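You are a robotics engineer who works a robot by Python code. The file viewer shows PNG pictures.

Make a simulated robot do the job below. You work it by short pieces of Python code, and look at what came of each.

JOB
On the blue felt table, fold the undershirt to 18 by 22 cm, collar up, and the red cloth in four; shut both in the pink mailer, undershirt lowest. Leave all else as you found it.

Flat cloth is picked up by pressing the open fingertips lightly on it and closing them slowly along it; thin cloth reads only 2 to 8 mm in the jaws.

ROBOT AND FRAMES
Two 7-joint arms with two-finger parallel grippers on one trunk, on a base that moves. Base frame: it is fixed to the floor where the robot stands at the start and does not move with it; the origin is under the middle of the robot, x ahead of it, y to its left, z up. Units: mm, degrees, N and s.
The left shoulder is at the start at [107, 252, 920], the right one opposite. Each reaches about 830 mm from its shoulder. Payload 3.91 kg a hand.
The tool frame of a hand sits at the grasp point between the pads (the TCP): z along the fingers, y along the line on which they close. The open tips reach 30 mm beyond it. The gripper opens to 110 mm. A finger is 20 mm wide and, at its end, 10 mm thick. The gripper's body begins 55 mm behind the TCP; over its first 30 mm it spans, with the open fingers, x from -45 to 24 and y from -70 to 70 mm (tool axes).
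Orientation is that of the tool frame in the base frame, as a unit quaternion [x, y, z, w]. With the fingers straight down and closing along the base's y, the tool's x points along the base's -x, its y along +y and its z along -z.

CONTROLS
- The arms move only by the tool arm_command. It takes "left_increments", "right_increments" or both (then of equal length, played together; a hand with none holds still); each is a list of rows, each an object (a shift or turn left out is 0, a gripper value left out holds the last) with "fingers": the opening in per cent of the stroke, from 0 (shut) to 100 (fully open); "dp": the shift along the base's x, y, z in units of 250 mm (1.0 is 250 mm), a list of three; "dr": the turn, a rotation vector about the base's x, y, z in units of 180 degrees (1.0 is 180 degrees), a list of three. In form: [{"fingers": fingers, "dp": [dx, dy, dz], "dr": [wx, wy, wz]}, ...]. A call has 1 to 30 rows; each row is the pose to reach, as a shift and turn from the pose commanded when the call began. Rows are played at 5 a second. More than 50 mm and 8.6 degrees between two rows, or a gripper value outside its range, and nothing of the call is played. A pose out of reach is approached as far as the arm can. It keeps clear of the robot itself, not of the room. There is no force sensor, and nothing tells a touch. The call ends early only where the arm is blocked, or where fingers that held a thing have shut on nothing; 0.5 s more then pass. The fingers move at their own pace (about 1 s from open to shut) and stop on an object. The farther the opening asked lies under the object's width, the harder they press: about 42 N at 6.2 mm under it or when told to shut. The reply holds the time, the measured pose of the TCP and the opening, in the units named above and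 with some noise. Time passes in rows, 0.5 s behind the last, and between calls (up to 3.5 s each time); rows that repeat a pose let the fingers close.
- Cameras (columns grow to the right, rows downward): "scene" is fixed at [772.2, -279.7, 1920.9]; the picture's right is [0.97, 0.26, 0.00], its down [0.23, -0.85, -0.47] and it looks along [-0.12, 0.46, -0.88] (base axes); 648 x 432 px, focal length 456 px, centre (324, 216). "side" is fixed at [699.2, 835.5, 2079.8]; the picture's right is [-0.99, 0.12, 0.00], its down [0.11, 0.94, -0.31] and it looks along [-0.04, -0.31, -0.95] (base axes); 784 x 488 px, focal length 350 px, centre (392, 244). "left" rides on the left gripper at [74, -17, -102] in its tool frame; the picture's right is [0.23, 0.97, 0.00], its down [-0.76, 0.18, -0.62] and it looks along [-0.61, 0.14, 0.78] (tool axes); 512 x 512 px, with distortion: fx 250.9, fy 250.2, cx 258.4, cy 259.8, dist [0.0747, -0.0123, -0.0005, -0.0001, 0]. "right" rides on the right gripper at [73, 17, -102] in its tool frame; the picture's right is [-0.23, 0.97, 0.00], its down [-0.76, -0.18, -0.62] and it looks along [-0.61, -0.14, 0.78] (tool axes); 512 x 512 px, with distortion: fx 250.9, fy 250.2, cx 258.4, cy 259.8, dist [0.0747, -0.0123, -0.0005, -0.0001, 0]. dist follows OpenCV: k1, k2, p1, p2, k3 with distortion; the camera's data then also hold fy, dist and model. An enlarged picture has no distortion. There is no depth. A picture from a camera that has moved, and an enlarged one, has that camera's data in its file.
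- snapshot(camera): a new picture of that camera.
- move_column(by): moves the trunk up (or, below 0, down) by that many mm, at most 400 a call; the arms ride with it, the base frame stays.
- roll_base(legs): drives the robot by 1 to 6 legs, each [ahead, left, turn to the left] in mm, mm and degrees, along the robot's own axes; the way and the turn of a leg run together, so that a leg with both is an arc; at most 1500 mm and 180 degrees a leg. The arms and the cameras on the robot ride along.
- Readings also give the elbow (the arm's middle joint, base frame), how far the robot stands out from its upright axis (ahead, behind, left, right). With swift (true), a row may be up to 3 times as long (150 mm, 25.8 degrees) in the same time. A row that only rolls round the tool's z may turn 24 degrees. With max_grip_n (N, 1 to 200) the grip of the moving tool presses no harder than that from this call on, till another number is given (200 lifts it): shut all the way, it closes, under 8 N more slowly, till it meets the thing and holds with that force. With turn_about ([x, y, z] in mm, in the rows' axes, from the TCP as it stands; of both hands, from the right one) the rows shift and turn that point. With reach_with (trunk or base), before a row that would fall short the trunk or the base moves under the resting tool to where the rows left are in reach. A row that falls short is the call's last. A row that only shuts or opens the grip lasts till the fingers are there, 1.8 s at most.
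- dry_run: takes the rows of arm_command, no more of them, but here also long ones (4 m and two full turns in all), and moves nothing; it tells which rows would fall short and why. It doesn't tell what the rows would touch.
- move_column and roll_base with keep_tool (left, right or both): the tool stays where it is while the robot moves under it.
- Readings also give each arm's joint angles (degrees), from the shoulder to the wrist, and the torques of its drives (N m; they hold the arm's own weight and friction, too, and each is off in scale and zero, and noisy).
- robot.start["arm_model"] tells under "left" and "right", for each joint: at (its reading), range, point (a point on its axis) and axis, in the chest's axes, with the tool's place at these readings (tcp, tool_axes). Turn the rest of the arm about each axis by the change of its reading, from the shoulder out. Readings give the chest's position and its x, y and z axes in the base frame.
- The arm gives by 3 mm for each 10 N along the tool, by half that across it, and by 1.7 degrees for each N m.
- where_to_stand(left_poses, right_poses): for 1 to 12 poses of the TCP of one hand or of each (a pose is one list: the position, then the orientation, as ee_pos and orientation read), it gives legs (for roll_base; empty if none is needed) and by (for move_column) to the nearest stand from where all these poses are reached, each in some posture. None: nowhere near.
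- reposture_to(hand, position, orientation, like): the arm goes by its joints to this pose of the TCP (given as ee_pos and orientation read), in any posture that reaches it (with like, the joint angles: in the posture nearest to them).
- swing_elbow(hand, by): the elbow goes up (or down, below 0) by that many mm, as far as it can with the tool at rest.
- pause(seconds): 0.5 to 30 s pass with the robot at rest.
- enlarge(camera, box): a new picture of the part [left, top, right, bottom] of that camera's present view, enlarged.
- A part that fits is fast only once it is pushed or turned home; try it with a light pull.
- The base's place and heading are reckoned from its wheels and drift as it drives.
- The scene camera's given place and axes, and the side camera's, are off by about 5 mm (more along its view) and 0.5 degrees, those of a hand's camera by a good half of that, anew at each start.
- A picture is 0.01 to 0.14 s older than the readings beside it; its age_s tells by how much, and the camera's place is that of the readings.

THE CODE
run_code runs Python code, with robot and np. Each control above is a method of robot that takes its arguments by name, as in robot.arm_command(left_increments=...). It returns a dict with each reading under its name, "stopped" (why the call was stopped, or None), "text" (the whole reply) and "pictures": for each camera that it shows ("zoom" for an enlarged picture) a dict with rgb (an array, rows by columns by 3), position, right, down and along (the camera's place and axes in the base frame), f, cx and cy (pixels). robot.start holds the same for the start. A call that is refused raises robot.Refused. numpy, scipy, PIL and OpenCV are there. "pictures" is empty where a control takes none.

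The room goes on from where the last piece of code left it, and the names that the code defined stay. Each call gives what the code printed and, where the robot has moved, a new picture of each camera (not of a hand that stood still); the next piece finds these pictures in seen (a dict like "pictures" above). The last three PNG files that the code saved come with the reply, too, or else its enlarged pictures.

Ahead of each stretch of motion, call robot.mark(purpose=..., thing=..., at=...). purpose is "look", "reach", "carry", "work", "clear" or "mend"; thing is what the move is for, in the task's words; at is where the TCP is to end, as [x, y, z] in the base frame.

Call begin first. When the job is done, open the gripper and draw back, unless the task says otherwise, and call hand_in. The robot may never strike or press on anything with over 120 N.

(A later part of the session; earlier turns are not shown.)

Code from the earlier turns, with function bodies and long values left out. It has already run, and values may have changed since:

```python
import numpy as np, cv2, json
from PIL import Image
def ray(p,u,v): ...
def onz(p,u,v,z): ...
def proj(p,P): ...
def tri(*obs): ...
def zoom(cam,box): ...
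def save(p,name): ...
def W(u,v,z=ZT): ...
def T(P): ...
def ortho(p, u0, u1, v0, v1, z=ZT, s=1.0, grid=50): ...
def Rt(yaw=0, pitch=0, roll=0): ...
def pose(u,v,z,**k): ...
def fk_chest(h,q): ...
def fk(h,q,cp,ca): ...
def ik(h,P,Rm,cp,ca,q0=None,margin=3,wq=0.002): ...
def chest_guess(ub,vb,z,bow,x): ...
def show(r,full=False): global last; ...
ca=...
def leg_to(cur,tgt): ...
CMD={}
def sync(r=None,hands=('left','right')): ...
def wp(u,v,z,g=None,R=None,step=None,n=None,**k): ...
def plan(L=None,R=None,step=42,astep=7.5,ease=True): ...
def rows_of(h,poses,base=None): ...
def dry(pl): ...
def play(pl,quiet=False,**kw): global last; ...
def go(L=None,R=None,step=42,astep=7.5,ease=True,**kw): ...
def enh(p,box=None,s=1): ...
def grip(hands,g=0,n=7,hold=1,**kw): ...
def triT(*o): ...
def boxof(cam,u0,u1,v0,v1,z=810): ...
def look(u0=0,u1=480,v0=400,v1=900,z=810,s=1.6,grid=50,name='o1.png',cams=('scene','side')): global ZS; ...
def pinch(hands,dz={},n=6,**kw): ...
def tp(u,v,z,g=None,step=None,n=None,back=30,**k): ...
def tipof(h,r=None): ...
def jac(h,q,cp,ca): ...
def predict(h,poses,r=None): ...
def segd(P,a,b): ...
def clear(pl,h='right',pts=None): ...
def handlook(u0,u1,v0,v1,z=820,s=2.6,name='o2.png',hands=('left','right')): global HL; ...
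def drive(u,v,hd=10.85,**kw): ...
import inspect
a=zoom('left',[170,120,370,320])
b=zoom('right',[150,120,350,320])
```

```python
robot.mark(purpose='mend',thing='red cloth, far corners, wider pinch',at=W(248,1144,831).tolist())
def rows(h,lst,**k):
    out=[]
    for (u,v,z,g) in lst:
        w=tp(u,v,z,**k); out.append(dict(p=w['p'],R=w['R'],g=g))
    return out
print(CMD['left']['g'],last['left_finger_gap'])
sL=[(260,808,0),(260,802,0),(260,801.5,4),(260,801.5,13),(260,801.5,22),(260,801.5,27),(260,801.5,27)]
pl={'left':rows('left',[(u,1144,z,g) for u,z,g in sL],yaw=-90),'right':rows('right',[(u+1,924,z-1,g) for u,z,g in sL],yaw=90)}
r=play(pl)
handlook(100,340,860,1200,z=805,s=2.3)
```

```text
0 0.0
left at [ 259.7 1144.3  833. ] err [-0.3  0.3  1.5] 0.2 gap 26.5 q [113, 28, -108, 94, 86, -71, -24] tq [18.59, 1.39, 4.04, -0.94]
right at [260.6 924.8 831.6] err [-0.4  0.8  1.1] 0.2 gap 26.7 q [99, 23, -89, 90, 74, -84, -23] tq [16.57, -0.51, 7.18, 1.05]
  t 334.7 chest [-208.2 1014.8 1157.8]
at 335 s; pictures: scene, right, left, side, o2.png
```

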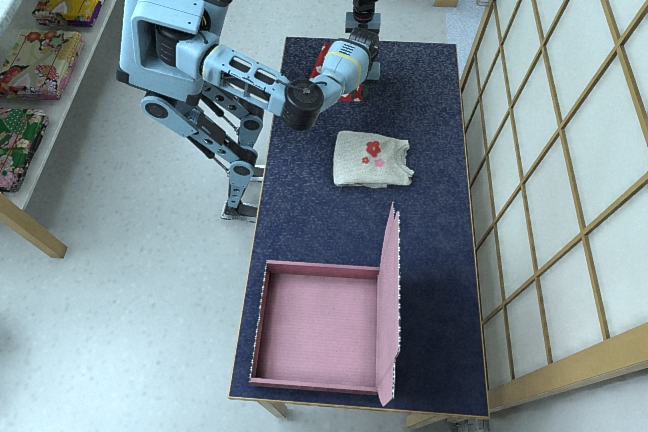

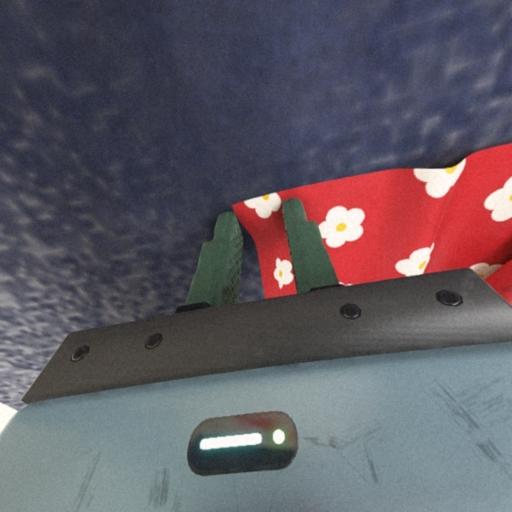

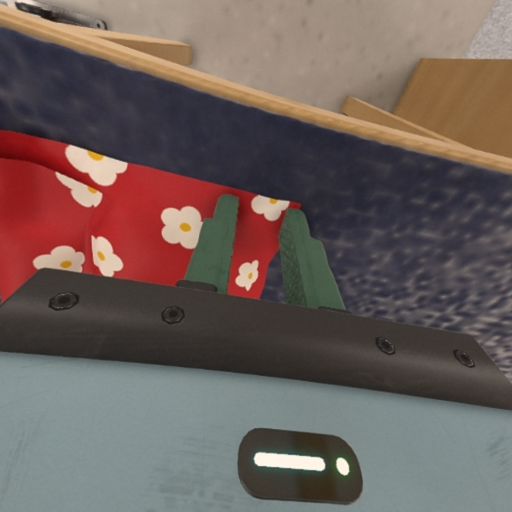

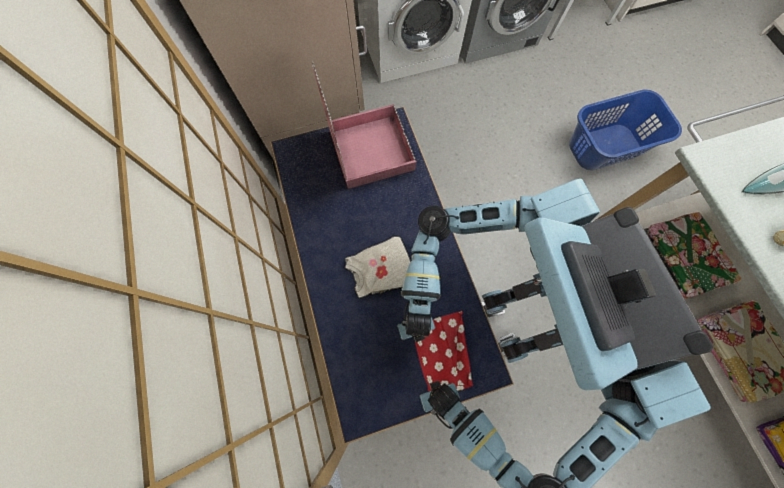

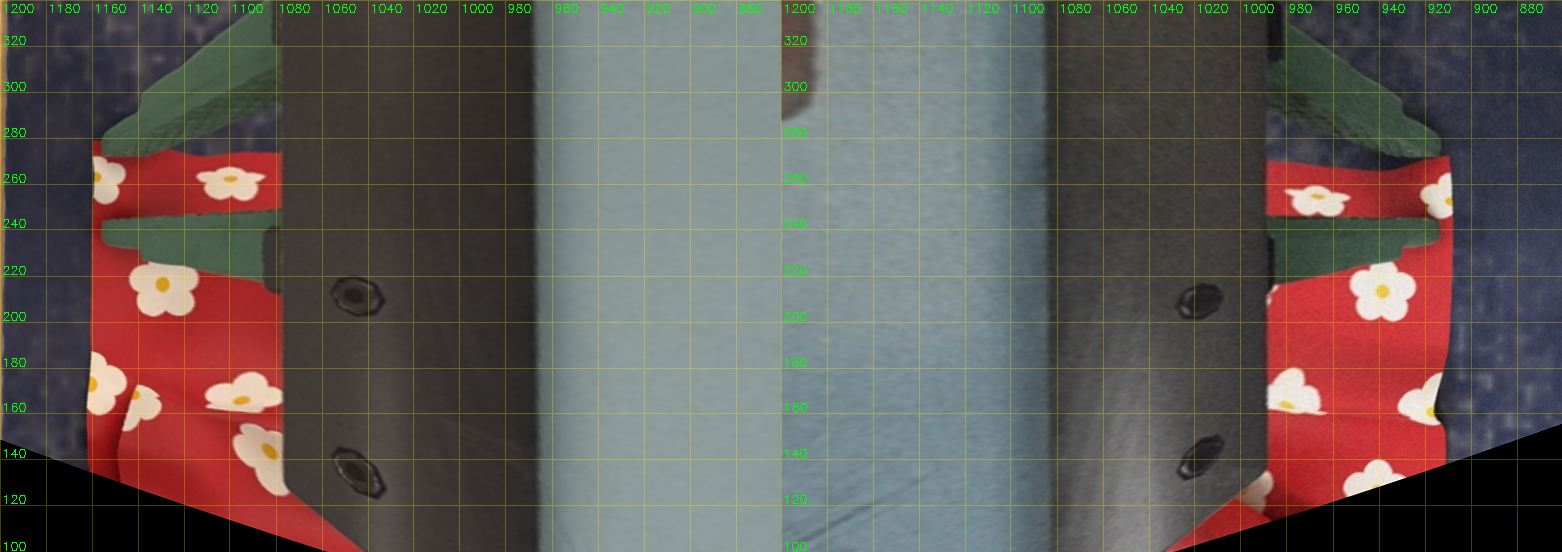

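```python
L=[(259,1144,808,27),(252,1144,808,42),(246.5,1144,806,51),(246.5,1144,801.5,51),(246.5,1144,801,51),(246.5,1144,801,51)]
Rr=[(259,925,807,27),(249,925,807,39),(241,925,805,46),(241,925,800.5,46),(241,925,800,46),(241,925,800,46)]
for f in np.linspace(1,0,9)[1:].tolist()+[0]:
    L.append((246.5,1144,801,51*f)); Rr.append((241,925,800,46*f))
r=play({'left':rows('left',L,yaw=-90),'right':rows('right',Rr,yaw=90)})
print(tipof('left'),tipof('right'))
a=zoom('left',[170,120,370,320]); b=zoom('right',[150,120,350,320])
save(np.hstack([a['rgb'],b['rgb']]),'o2.png')
```

```text
left at [ 246.2 1144.2  832.9] err [-0.3  0.2  1.9] 0.2 gap 1.7 q [113, 30, -108, 97, 85, -71, -21] tq [17.44, 1.56, 3.51, -0.35]
right at [240.8 925.9 831.5] err [-0.2  0.9  1.5] 0.4 gap 0.0 q [99, 25, -90, 95, 74, -84, -20] tq [15.31, 0.21, 6.82, 0.57]
  t 339.5 chest [-208.3 1015.  1157.7]
[ 246.3 1144.1  802.9] [241.  925.9 801.5]
at 340 s; pictures: scene, right, left, side, o2.png
```

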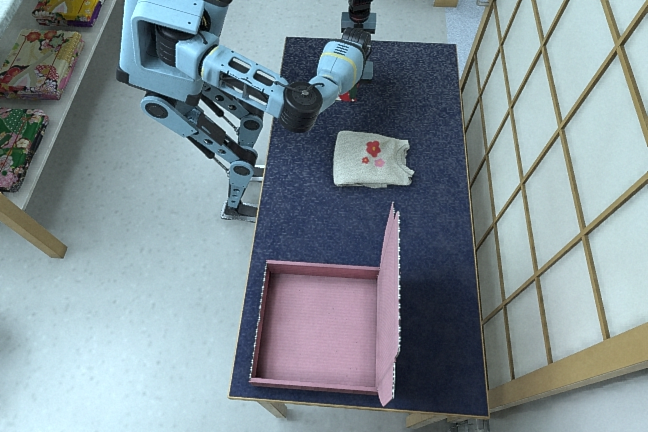

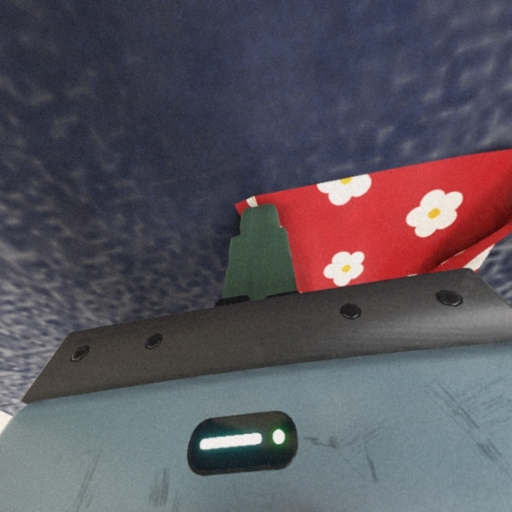

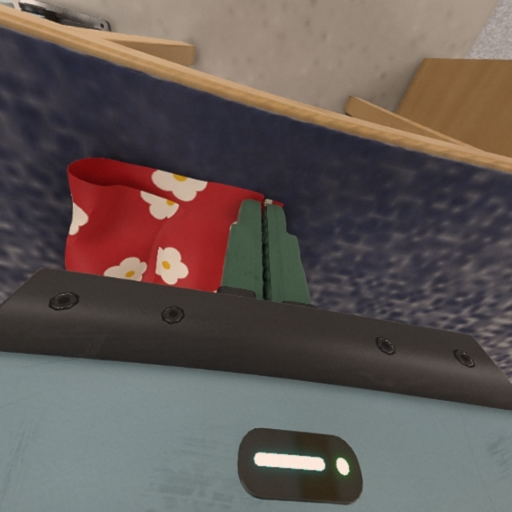

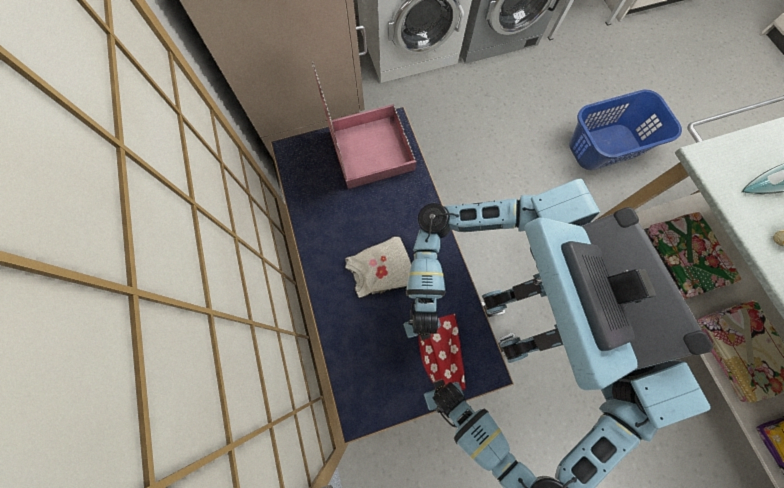

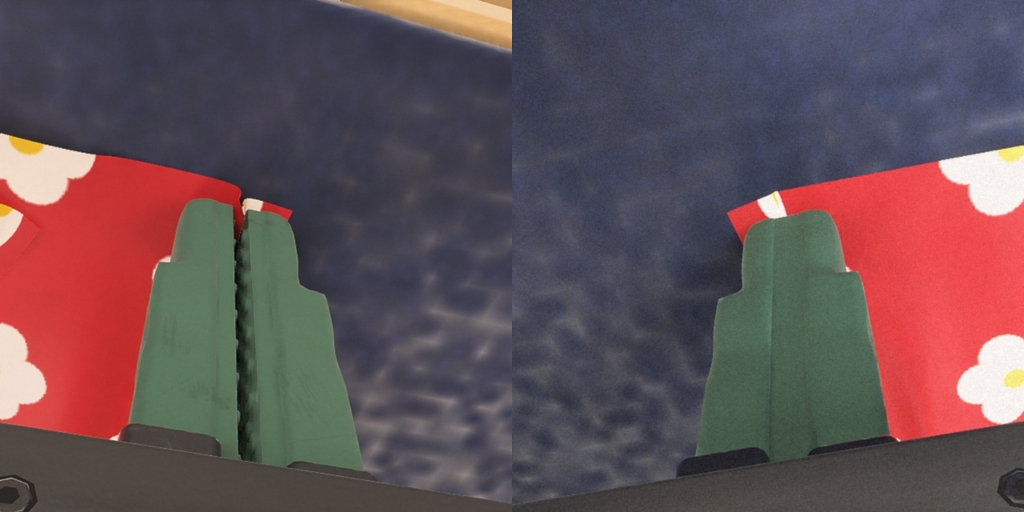

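```python
handlook(60,340,860,1200,z=805,s=2.3)
look(40,340,860,1200,z=805,s=2.3)
```

```text
at 340 s; pictures: o2.png, o1.png
```

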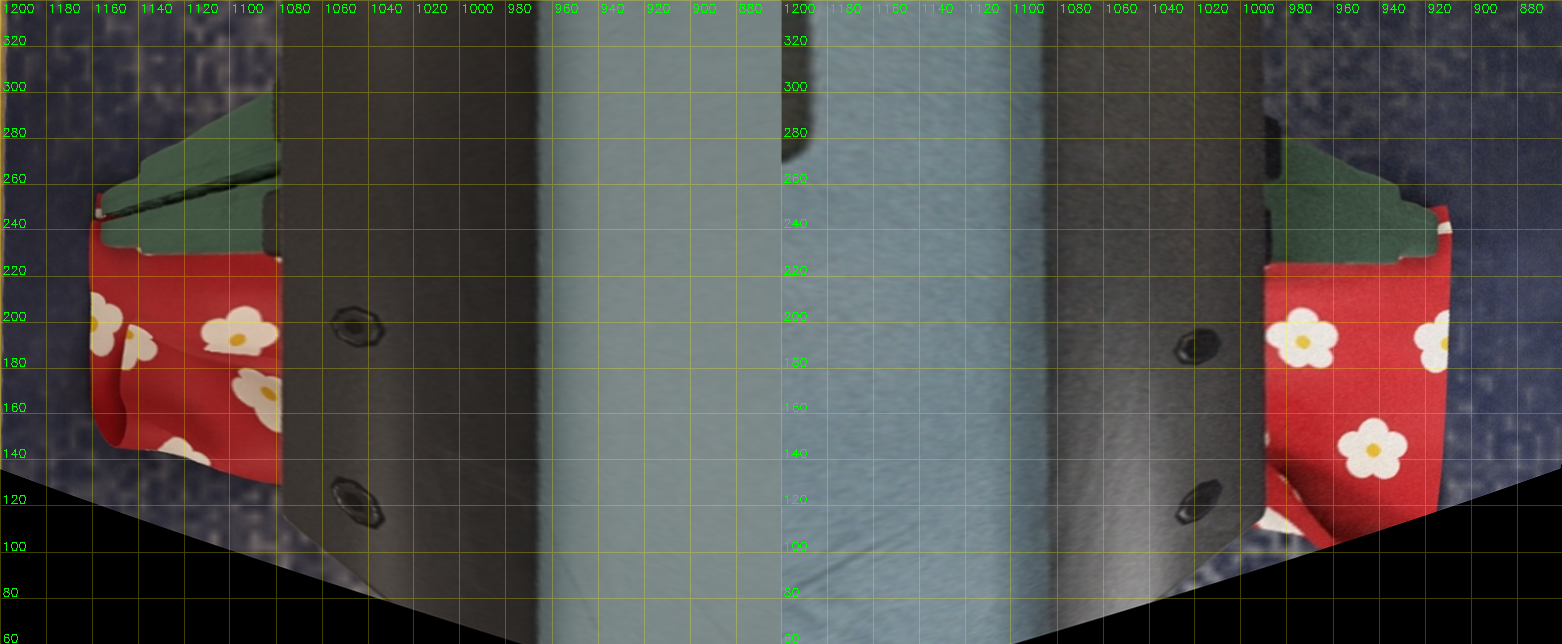

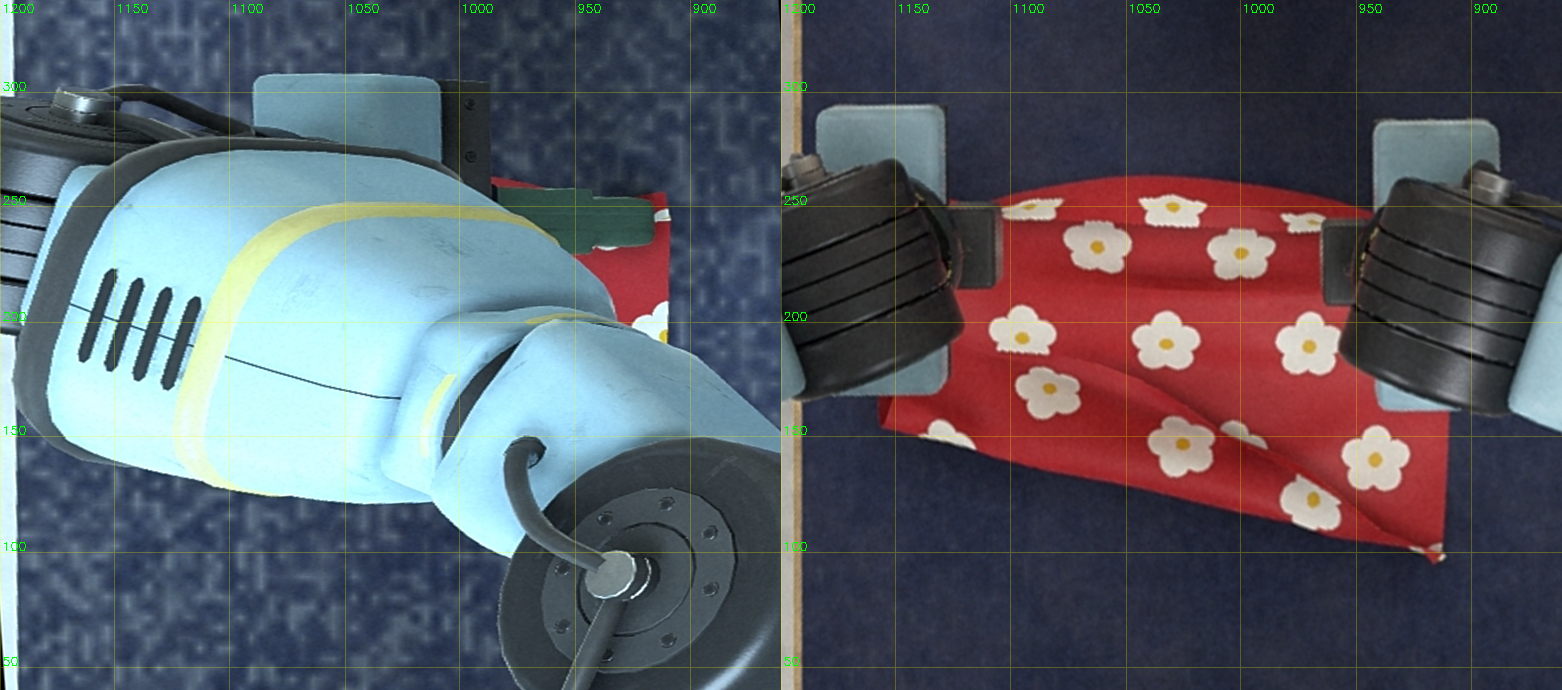

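```python
robot.mark(purpose='mend',thing='red cloth, right far corner, pinch anew',at=W(235,940,860).tolist())
r=go(R=[tp(241,925,812,yaw=90,g=0,step=10),tp(236,945,832,yaw=90,g=50,n=3)],step=20)
handlook(100,320,860,1080,z=805,s=3.2,hands=('right',))
look(40,340,860,1200,z=805,s=2.3)
```

```text
right at [235.7 945.6 861.9] err [-0.3  0.6 -0.1] 0.4 gap 50.2 q [101, 22, -88, 96, 76, -88, -17] tq [17.77, -0.79, 8.36, 1.11]
  t 341.2 chest [-208.  1014.9 1157.7]
at 341 s; pictures: scene, right, side, o2.png, o1.png
```

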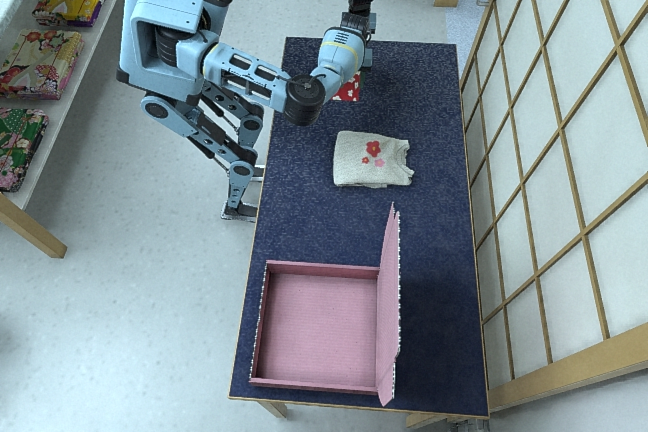

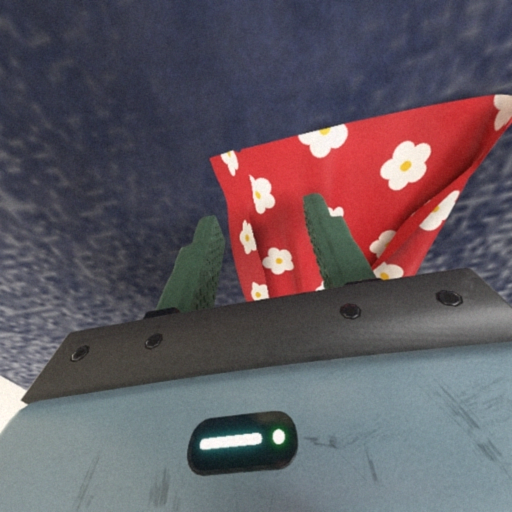

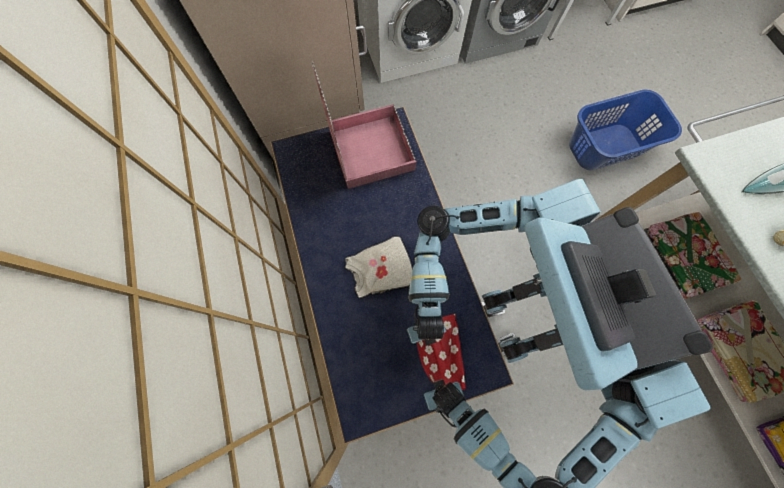

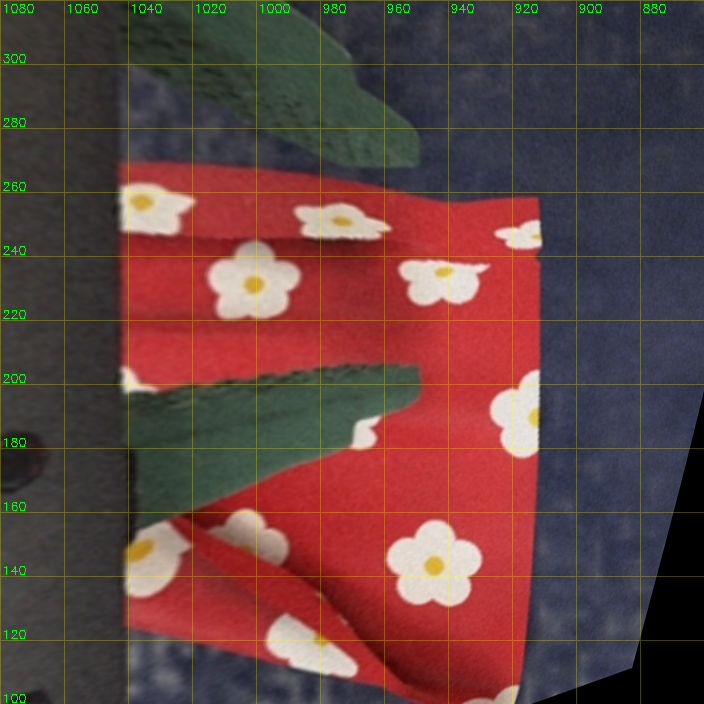

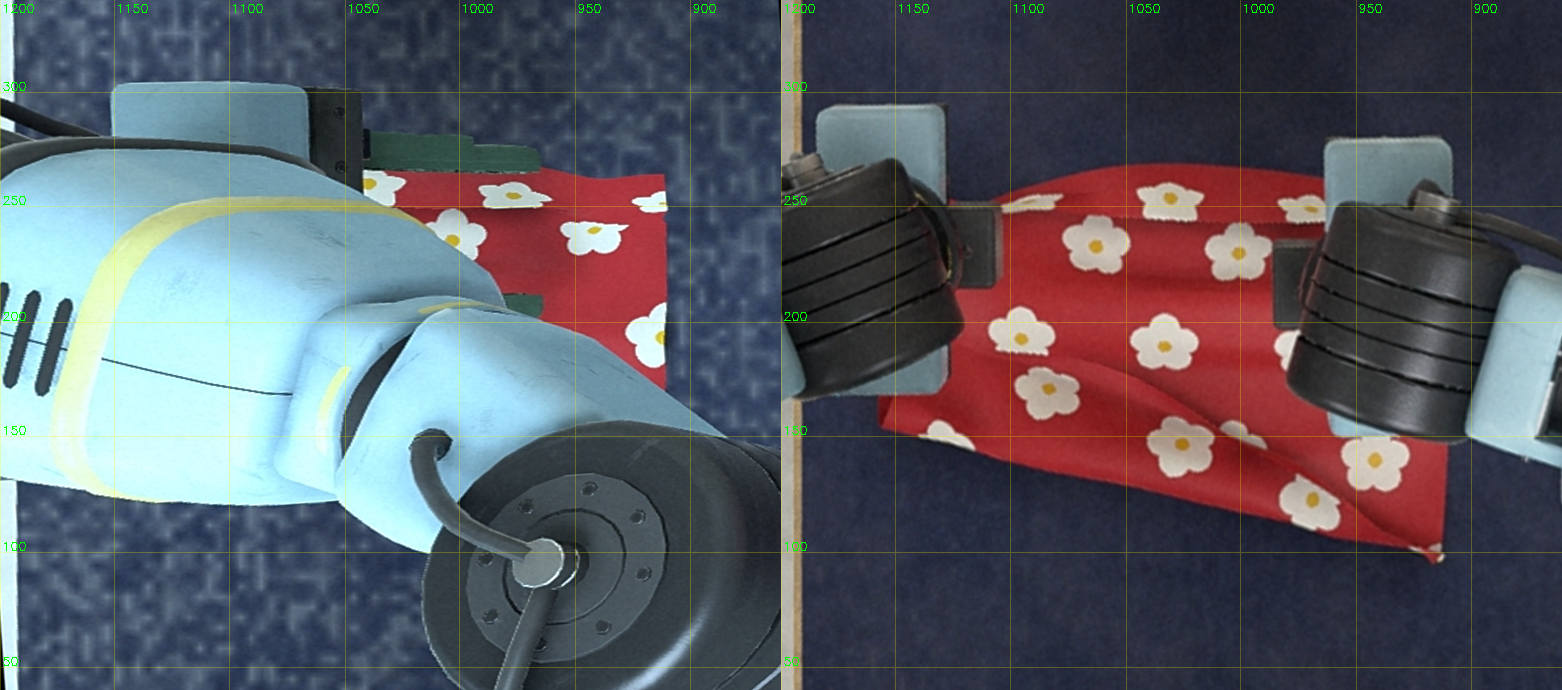

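```python
Rr=[(234,957,823,49),(232,966,812,48),(232,968,804,48),(232,968,800,48),(232,968,799.5,48),(232,968,799.5,48)]
for f in np.linspace(1,0,10)[1:].tolist()+[0]:
    Rr.append((232,968,799.5,48*f))
r=play({'right':rows('right',Rr,yaw=90)})
print(tipof('left'),tipof('right'),r['left_finger_gap'])
b=zoom('right',[130,100,370,340])
save(b['rgb'],'o2.png')
```

```text
right at [232.5 968.6 831.5] err [0.5 0.6 2. ] 0.2 gap 1.9 q [98, 19, -89, 92, 73, -86, -16] tq [15.64, -1.66, 6.55, 0.95]
  t 345.2 chest [-208.2 1014.8 1157.7]
[ 246.2 1144.   802.9] [232.5 968.6 801.5] 1.7
at 345 s; pictures: scene, right, side, o2.png
```

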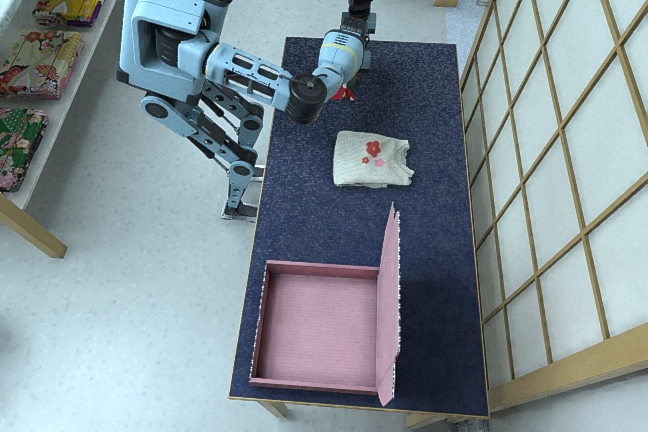

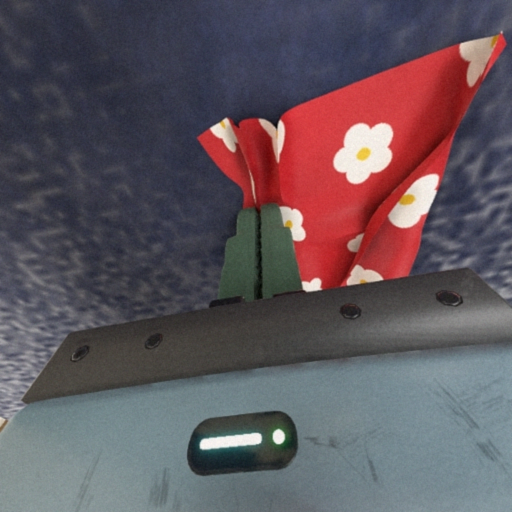

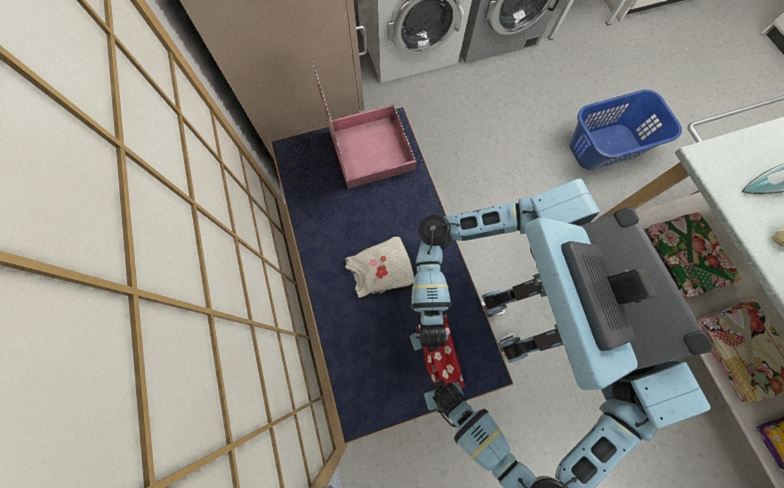

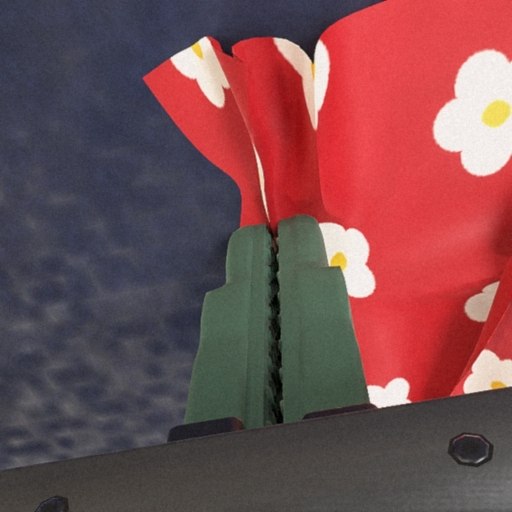

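```python
for h in('left','right'):
    print(h,[j['range'] for j in robot.start['arm_model'][h]['joints']] if 'joints' in robot.start['arm_model'][h] else robot.start['arm_model'][h])
pl=plan(L=[tp(240,1143,850,yaw=-90),tp(190,1142,1010,yaw=-90,pitch=20)],R=[tp(232,970,840,yaw=90),tp(190,971,985,yaw=90,pitch=20)],step=30)
d=dry(pl)
for h in pl: print(h,predict(h,pl[h])[-1])
print(last['text'])
```

```text
left {'at': [161.57, 40.61, -82.22, 93.64, 117.71, -115.36, 60.64], 'range': [[-66.0, 170.0], [-23.0, 147.0], [-147.0, 147.0], [2.0, 144.0], [-164.0, 164.0], [-115.0, 115.0], [-172.0, 172.0]], 'point': [[20.0, 182.0, 0.0], [20.0, 252.0, 0.0], [44.0, 317.0, 71.9], [102.1, 446.0, 259.3], [115.3, 386.3, 341.9], [127.9, 220.8, 468.8], [163.4, 221.0, 426.8]], 'axis': [[0.0, -1.0, 0.0], [-0.9487, 0.0, 0.3161], [-0.24, -0.6509, -0.7202], [0.9679, -0.1028, -0.2295], [-0.0599, 0.792, -0.6076], [-0.6663, -0.485, -0.5665], [-0.646, -0.0042, 0.7633]], 'slides': [False, False, False, False, False, False, False], 'tcp': [250.6, 221.6, 323.8], 'tool_axes': [[-0.7634, 0.0061, -0.646], [0.002, 1.0, 0.0071], [0.646, 0.0042, -0.7633]]}
right {'at': [163.82, 35.6, -93.1, 82.17, 115.6, -109.61, 50.56], 'range': [[-66.0, 170.0], [-23.0, 147.0], [-147.0, 147.0], [2.0, 144.0], [-164.0, 164.0], [-115.0, 115.0], [-172.0, 172.0]], 'point': [[20.0, -182.0, 0.0], [20.0, -252.0, 0.0], [42.6, -310.1, 78.0], [101.8, -421.4, 276.2], [131.5, -370.7, 360.5], [182.2, -219.2, 495.2], [217.8, -219.3, 453.2]], 'axis': [[0.0, -1.0, 0.0], [0.9604, 0.0, -0.2786], [0.2265, -0.5821, 0.781], [-0.9503, 0.0439, 0.3084], [0.2427, 0.7251, 0.6445], [0.5867, -0.6388, 0.4977], [0.6463, -0.0009, -0.7631]], 'slides': [False, False, False, False, False, False, False], 'tcp': [305.0, -219.4, 350.2], 'tool_axes': [[-0.763,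 0.0046, -0.6463], [0.0041, 1.0, 0.0023], [0.6463, -0.0009, -0.7631]]}
dry 9 rows: every row is in reach
left (array([136.19527591,  38.06901516, -98.66752333, 128.06234789,
        85.25228995, -83.28557936,   0.53496718]), array([  76.1, 1447.1, 1243.5]), array([ 114.8, 1142. , 1216.7]), array([ 179.7, 1142. , 1038.2]))
right (array([114.87589284,  21.69779973, -81.42537426, 119.94958493,
        73.49900999, -99.85507165,   5.0613029 ]), array([ 128.2,  665.5, 1149.6]), array([ 114.7,  971.1, 1191.7]), array([ 179.7,  971. , 1013.2]))
clock: 345.2
left_ee_pos: [556.4, 963.0, 832.9]
left_orientation: [0.637, 0.771, 0.0, 0.002]
left_finger_gap: 1.7
left_joint angles: [112.9, 29.6, -108.2, 97.2, 85.0, -70.7, -20.9]
left_joint torques: [17.65, 1.31, 3.63, -0.17, -0.11, -0.1, 0.12]
left_elbow: [379.0, 1194.0, 1126.1]
right_ee_pos: [576.0, 788.0, 831.5]
right_orientation: [0.771, -0.637, -0.001, -0.001]
right_finger_gap: 1.9
right_joint angles: [98.2, 18.7, -89.3, 92.0, 73.4, -85.7, -16.5]
right_joint torques: [15.64, -1.66, 6.55, 0.95, 0.2, 0.17, 0.02]
right_elbow: [518.1, 485.9, 1052.0]
right joints allow a turn about the tool's z of: [210.0, -150.0]
trunk travel left (down, up): [-412.0, 103.0]
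robot x, y, heading: [93.2, 745.8, 10.4]
stands out: [550.0, 290.0, 470.0, 390.0]
chest position: [134.5, 750.5, 1157.7]
chest axes: [[0.8867, 0.165, -0.4319], [-0.1829, 0.9831, 0.0], [0.4246, 0.079, 0.9019]]
at 345 s; pictures: scene, side
```

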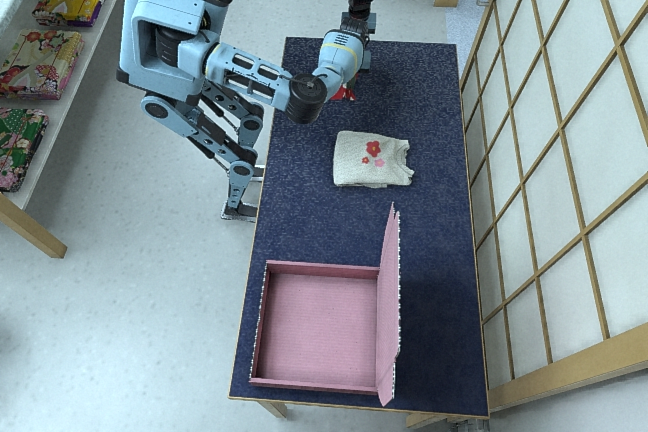

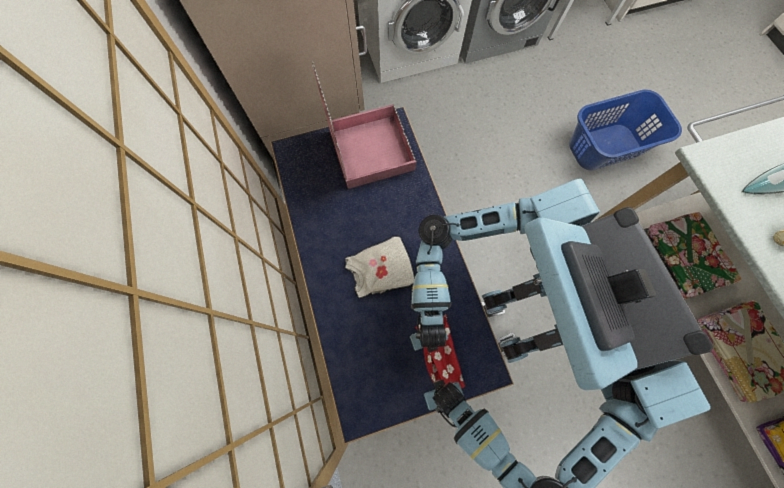

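```python
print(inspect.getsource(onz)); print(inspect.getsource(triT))
sc=seen['scene']; sd=seen['side']
print('foot',T(onz(sc,(62,255),0)))
for z in (150,250,350):
    print('shelf edge z',z,T(onz(sc,(22,207),z)),T(onz(sc,(107,5),z)))
for z in (800,900):
    print('counter z',z,T(onz(sd,(678,151),z)),T(onz(sd,(783,372),z)))
# candidate stands
ca=np.array(last['chest axes']); 
for ub in (-420,-470,-520):
  for dz in (0,):
    cp=np.array(last['chest position'])+ (W(ub,0,0)-W(-250,0,0))+np.array([0,0,dz])
    for pit in (90,70,55):
        out=[]
        for h,v,yw in(('left',1140,-90),('right',930,90)):
            w=tp(-8,v,803,yaw=yw,pitch=pit)
            q,e=ik(h,w['p'],w['R'].as_matrix(),cp,ca,last[h+'_joint angles'])
            out.append((q.round().astype(int).tolist(),round(e,1)))
        print(ub,dz,pit,out)
```

```text
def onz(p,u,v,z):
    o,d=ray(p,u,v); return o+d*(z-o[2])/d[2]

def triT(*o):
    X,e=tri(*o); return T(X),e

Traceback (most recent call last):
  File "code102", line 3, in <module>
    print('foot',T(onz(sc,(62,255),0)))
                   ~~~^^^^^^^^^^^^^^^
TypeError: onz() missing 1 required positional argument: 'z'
at 345 s; pictures: none, as the robot has not moved
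```

```python
print('foot',T(onz(sc,62,255,0)))
for z in (150,250,350):
    print('shelf edge z',z,T(onz(sc,22,207,z)),T(onz(sc,107,5,z)))
for z in (800,900):
    print('counter z',z,T(onz(sd,678,151,z)),T(onz(sd,783,372,z)))
ca=np.array(last['chest axes']); 
for ub in (-420,-470,-520):
  for dz in (0,):
    cp=np.array(last['chest position'])+ (W(ub,0,0)-W(-250,0,0))+np.array([0,0,dz])
    for pit in (90,70,55):
        out=[]
        for h,v,yw in(('left',1140,-90),('right',930,90)):
            w=tp(-8,v,803,yaw=yw,pitch=pit)
            q,e=ik(h,w['p'],w['R'].as_matrix(),cp,ca,last[h+'_joint angles'])
            out.append((q.round().astype(int).tolist(),round(e,1)))
        print(ub,dz,pit,out)
```

```text
foot [-1030.2   630.4     0. ]
shelf edge z 150 [-1189.8   787.3   150. ] [-1213.8  2153.6   150. ]
shelf edge z 250 [-1110.    736.2   250. ] [-1132.6  2025.4   250. ]
shelf edge z 350 [-1030.1   685.2   350. ] [-1051.4  1897.2   350. ]
counter z 800 [-1038.9   562.4   800. ] [-904.3 1438.   800. ]
counter z 900 [-929.4  595.9  900. ] [-805.3 1403.2  900. ]
-420 0 90 [([74, 29, -122, 116, -53, -109, 22], np.float64(0.0)), ([68, 24, -115, 112, -55, -106, 16], np.float64(0.0))]
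-420 0 70 [([92, 26, -131, 129, -21, -110, 32], np.float64(0.0)), ([73, 27, -110, 125, -31, -104, 12], np.float64(0.0))]
-420 0 55 [([107, 22, -135, 134, 5, -101, 42], np.float64(0.0)), ([80, 28, -106, 130, -9, -103, 12], np.float64(0.0))]
-470 0 90 [([77, 30, -119, 111, -49, -102, 24], np.float64(0.0)), ([76, 23, -117, 108, -47, -104, 22], np.float64(0.0))]
-470 0 70 [([89, 31, -121, 124, -21, -99, 25], np.float64(0.0)), ([89, 23, -120, 120, -18, -102, 25], np.float64(0.0))]
-470 0 55 [([103, 29, -125, 128, 3, -92, 31], np.float64(0.0)), ([97, 24, -117, 124, 4, -95, 25], np.float64(0.0))]
-520 0 90 [([84, 27, -122, 106, -41, -99, 30], np.float64(0.0)), ([79, 22, -115, 102, -42, -97, 25], np.float64(0.0))]
-520 0 70 [([96, 29, -123, 117, -15, -92, 29], np.float64(0.0)), ([93, 23, -119, 113, -13, -94, 26], np.float64(0.0))]
-520 0 55 [([103, 31, -120, 120, 5, -83, 25], np.float64(0.0)), ([99, 25, -115, 116, 7, -86, 22], np.float64(0.0))]
at 345 s; pictures: none, as the robot has not moved
```

```python
robot.mark(purpose='mend',thing='red cloth, lift to let the turned-over edge fall open',at=W(190,1142,1038).tolist())
pl=plan(L=[tp(240,1143,850,yaw=-90,step=20),tp(200,1142,1012,yaw=-90,pitch=12)],R=[tp(232,970,840,yaw=90,step=20),tp(200,971,987,yaw=90,pitch=12)],step=32)
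r=play(pl)
def vert(p,u,v0,v1,z0,z1,s=2,grid=50):
    import cv2
    vs=np.arange(v1,v0,-1/s); zs=np.arange(z1,z0,-1/s); V,Z=np.meshgrid(vs,zs)
    return None
a=zoom('scene',[270,10,400,140]); b=zoom('side',[370,280,510,420])
save(np.hstack([np.array(Image.fromarray(x['rgb']).resize((700,700))) for x in(a,b)]),'o1.png')
```

```text
left at [ 194.3 1142.7 1041.7] err [0.5 0.7 0.4] 0.3 gap 1.7 q [135, 37, -98, 120, 94, -84, -8] tq [16.62, 0.24, 4.78, -2.18]
right at [ 194.2  971.2 1016.4] err [0.4 0.2 0.1] 0.2 gap 1.7 q [115, 21, -80, 112, 81, -99, -1] tq [16.75, -0.2, 8.22, -0.99]
  t 347.5 chest [-207.4 1015.1 1157.5]
at 348 s; pictures: scene, right, left, side, o1.png
```

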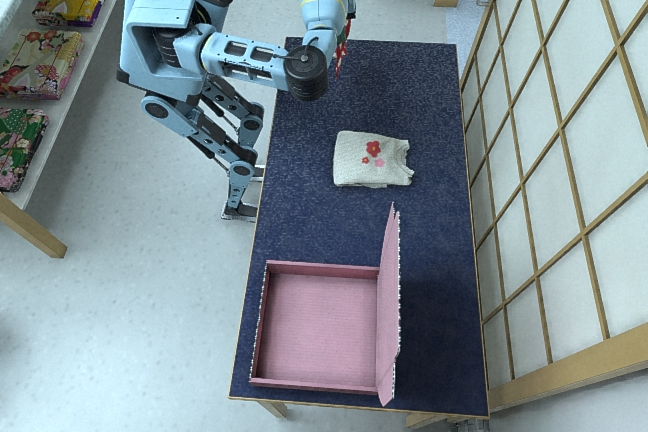

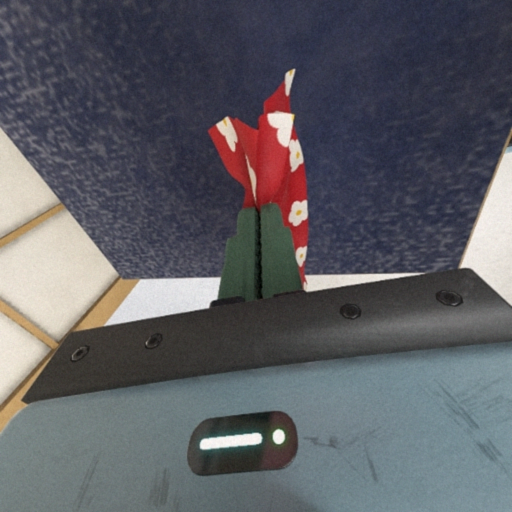

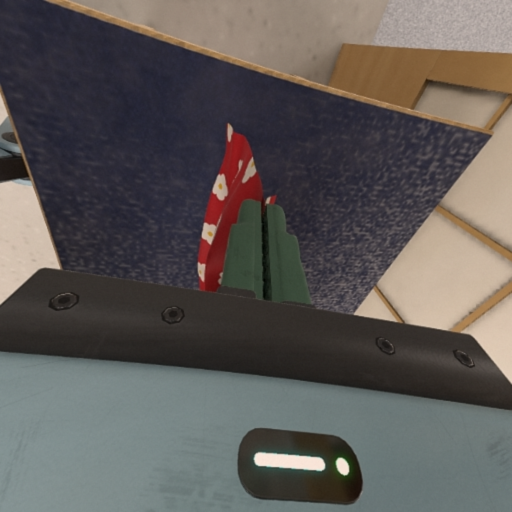

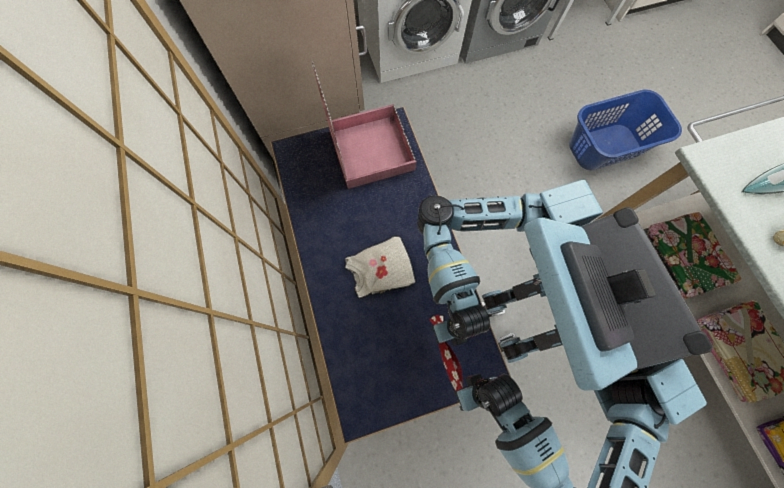

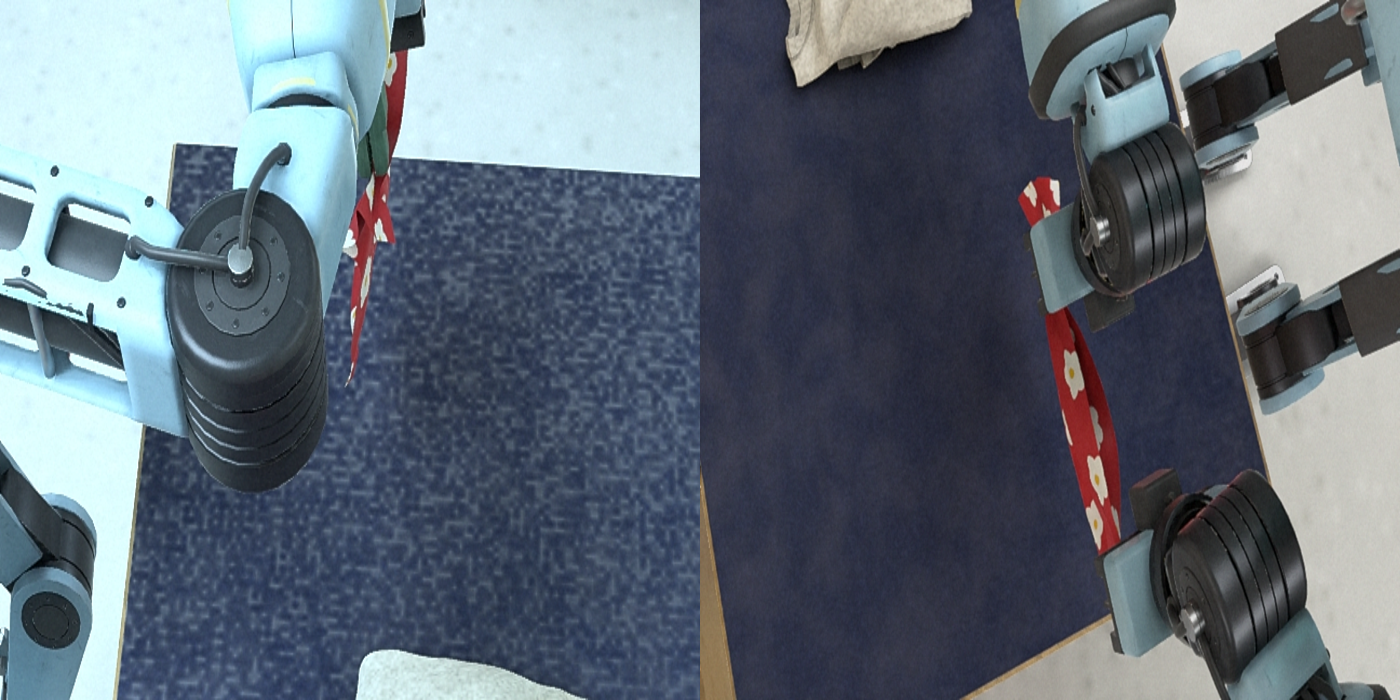

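```python
print(triT((seen['right'],293,69),(seen['scene'],334.4,81.7)))
o,d=ray(seen['left'],229,123); o2=T(o); d2=T(o+d*100)-o2
for v in (1150,1160,1170): print(o2+d2*(v-o2[1])/d2[1])
a=zoom('left',[170,100,330,300]); b=zoom('right',[180,50,340,250])
save(np.hstack([np.array(Image.fromarray(x['rgb']).resize((560,700))) for x in(a,b)]),'o2.png')
```

```text
(array([183.4, 911.9, 882.4]), [1.2, 1.2])
[ 201.28585859 1150.          822.80505051]
[ 194.11414141 1160.          871.79494949]
[ 186.94242424 1170.          920.78484848]
at 349 s; pictures: o2.png
```

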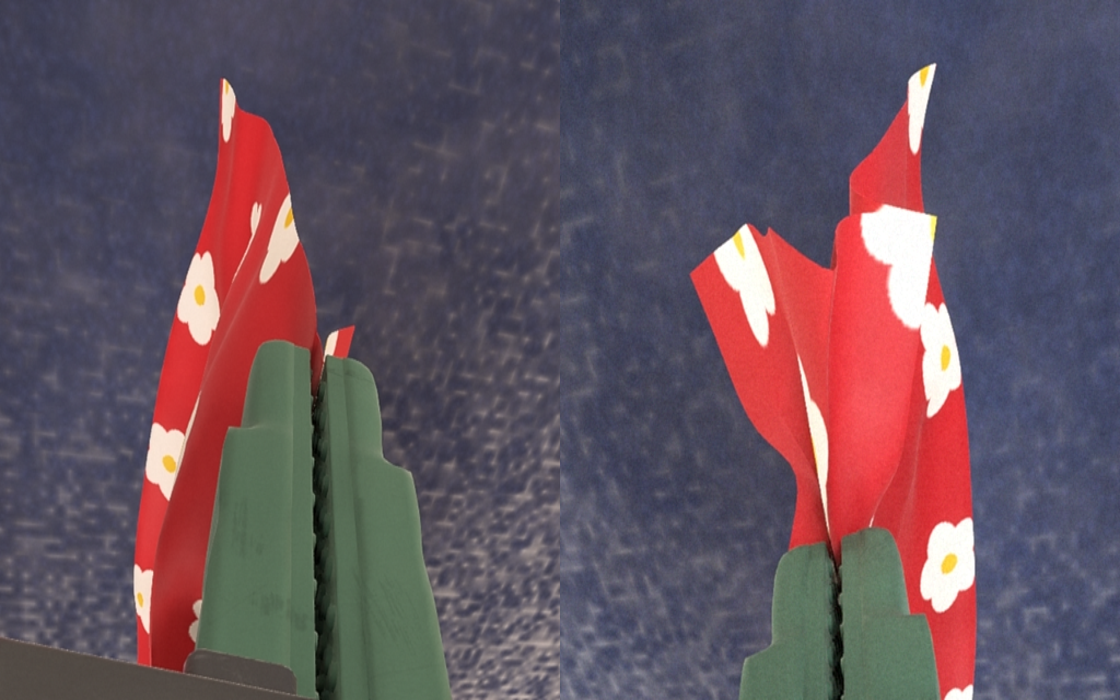

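```python
robot.mark(purpose='mend',thing='red cloth, lay flat with its near edge over the rim',at=W(105,1142,831).tolist())
r=drive(-470,1030)
print(tipof('left'),tipof('right'),r['left_finger_gap'],r['right_finger_gap'])
CMD['left']['g']=0; CMD['right']['g']=0
```

```text
t 351.1 stopped: None
left T [ -21.5 1151.9 1041.2] gap 1.7 q [135.3, 37.0, -97.7, 119.9, 93.8, -84.4, -7.5] elb [-133.  1452.  1239.9]
right T [ -22.7  980.8 1016. ] gap 1.7 q [115.3, 21.3, -80.3, 112.4, 81.2, -99.0, -0.8] elb [ -89.9  678.1 1152. ]
base [-120.3, 716.0, 10.1] chest [-423.7 1027.2 1157.3] bow 25.7 [-411.0, 103.0]
base T [-464.9 1028.9    0. ] [-220.4, 10.3, 0.0]
[ -15.4 1151.9 1011.8] [-16.5 980.7 986.7] 1.7 1.7
at 351 s; pictures: scene, right, left, side
```

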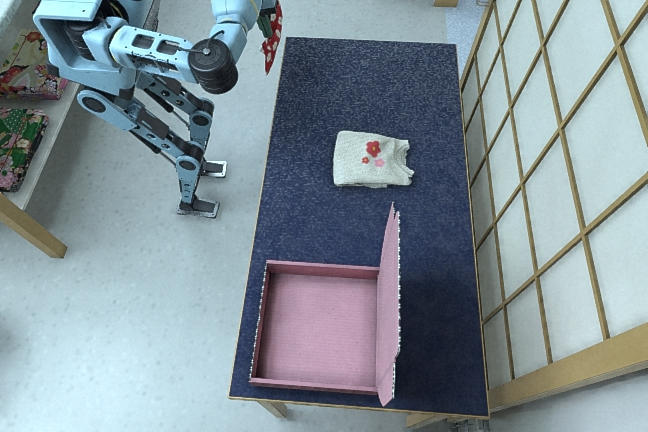

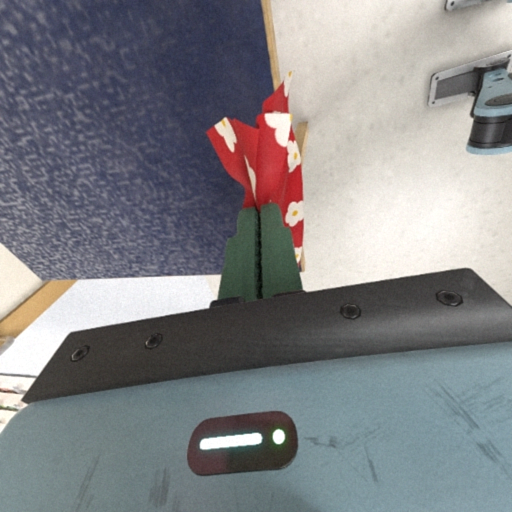

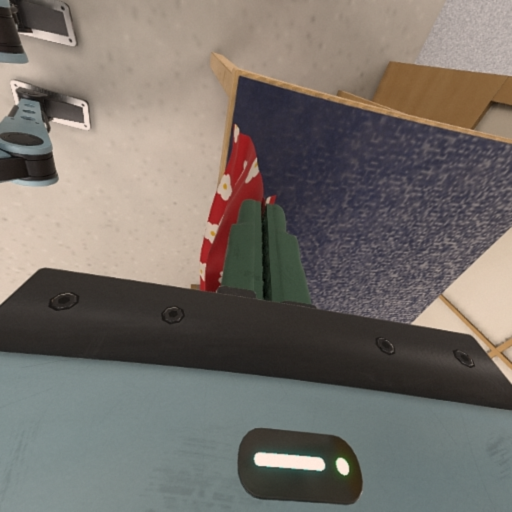

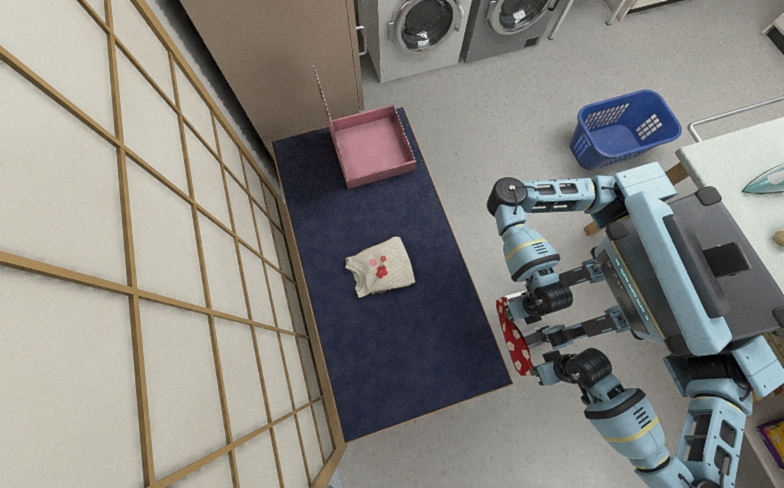

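```python
handlook(-120,160,820,1240,z=805,s=1.9)
a=zoom('scene',[240,0,320,90]); b=zoom('side',[470,280,570,400])
save(np.hstack([np.array(Image.fromarray(x['rgb']).resize((620,700))) for x in(a,b)]),'o1.png')
print(a['rgb'].shape,b['rgb'].shape)
```

```text
(432, 648, 3) (488, 784, 3)
at 352 s; pictures: o2.png, o1.png
```

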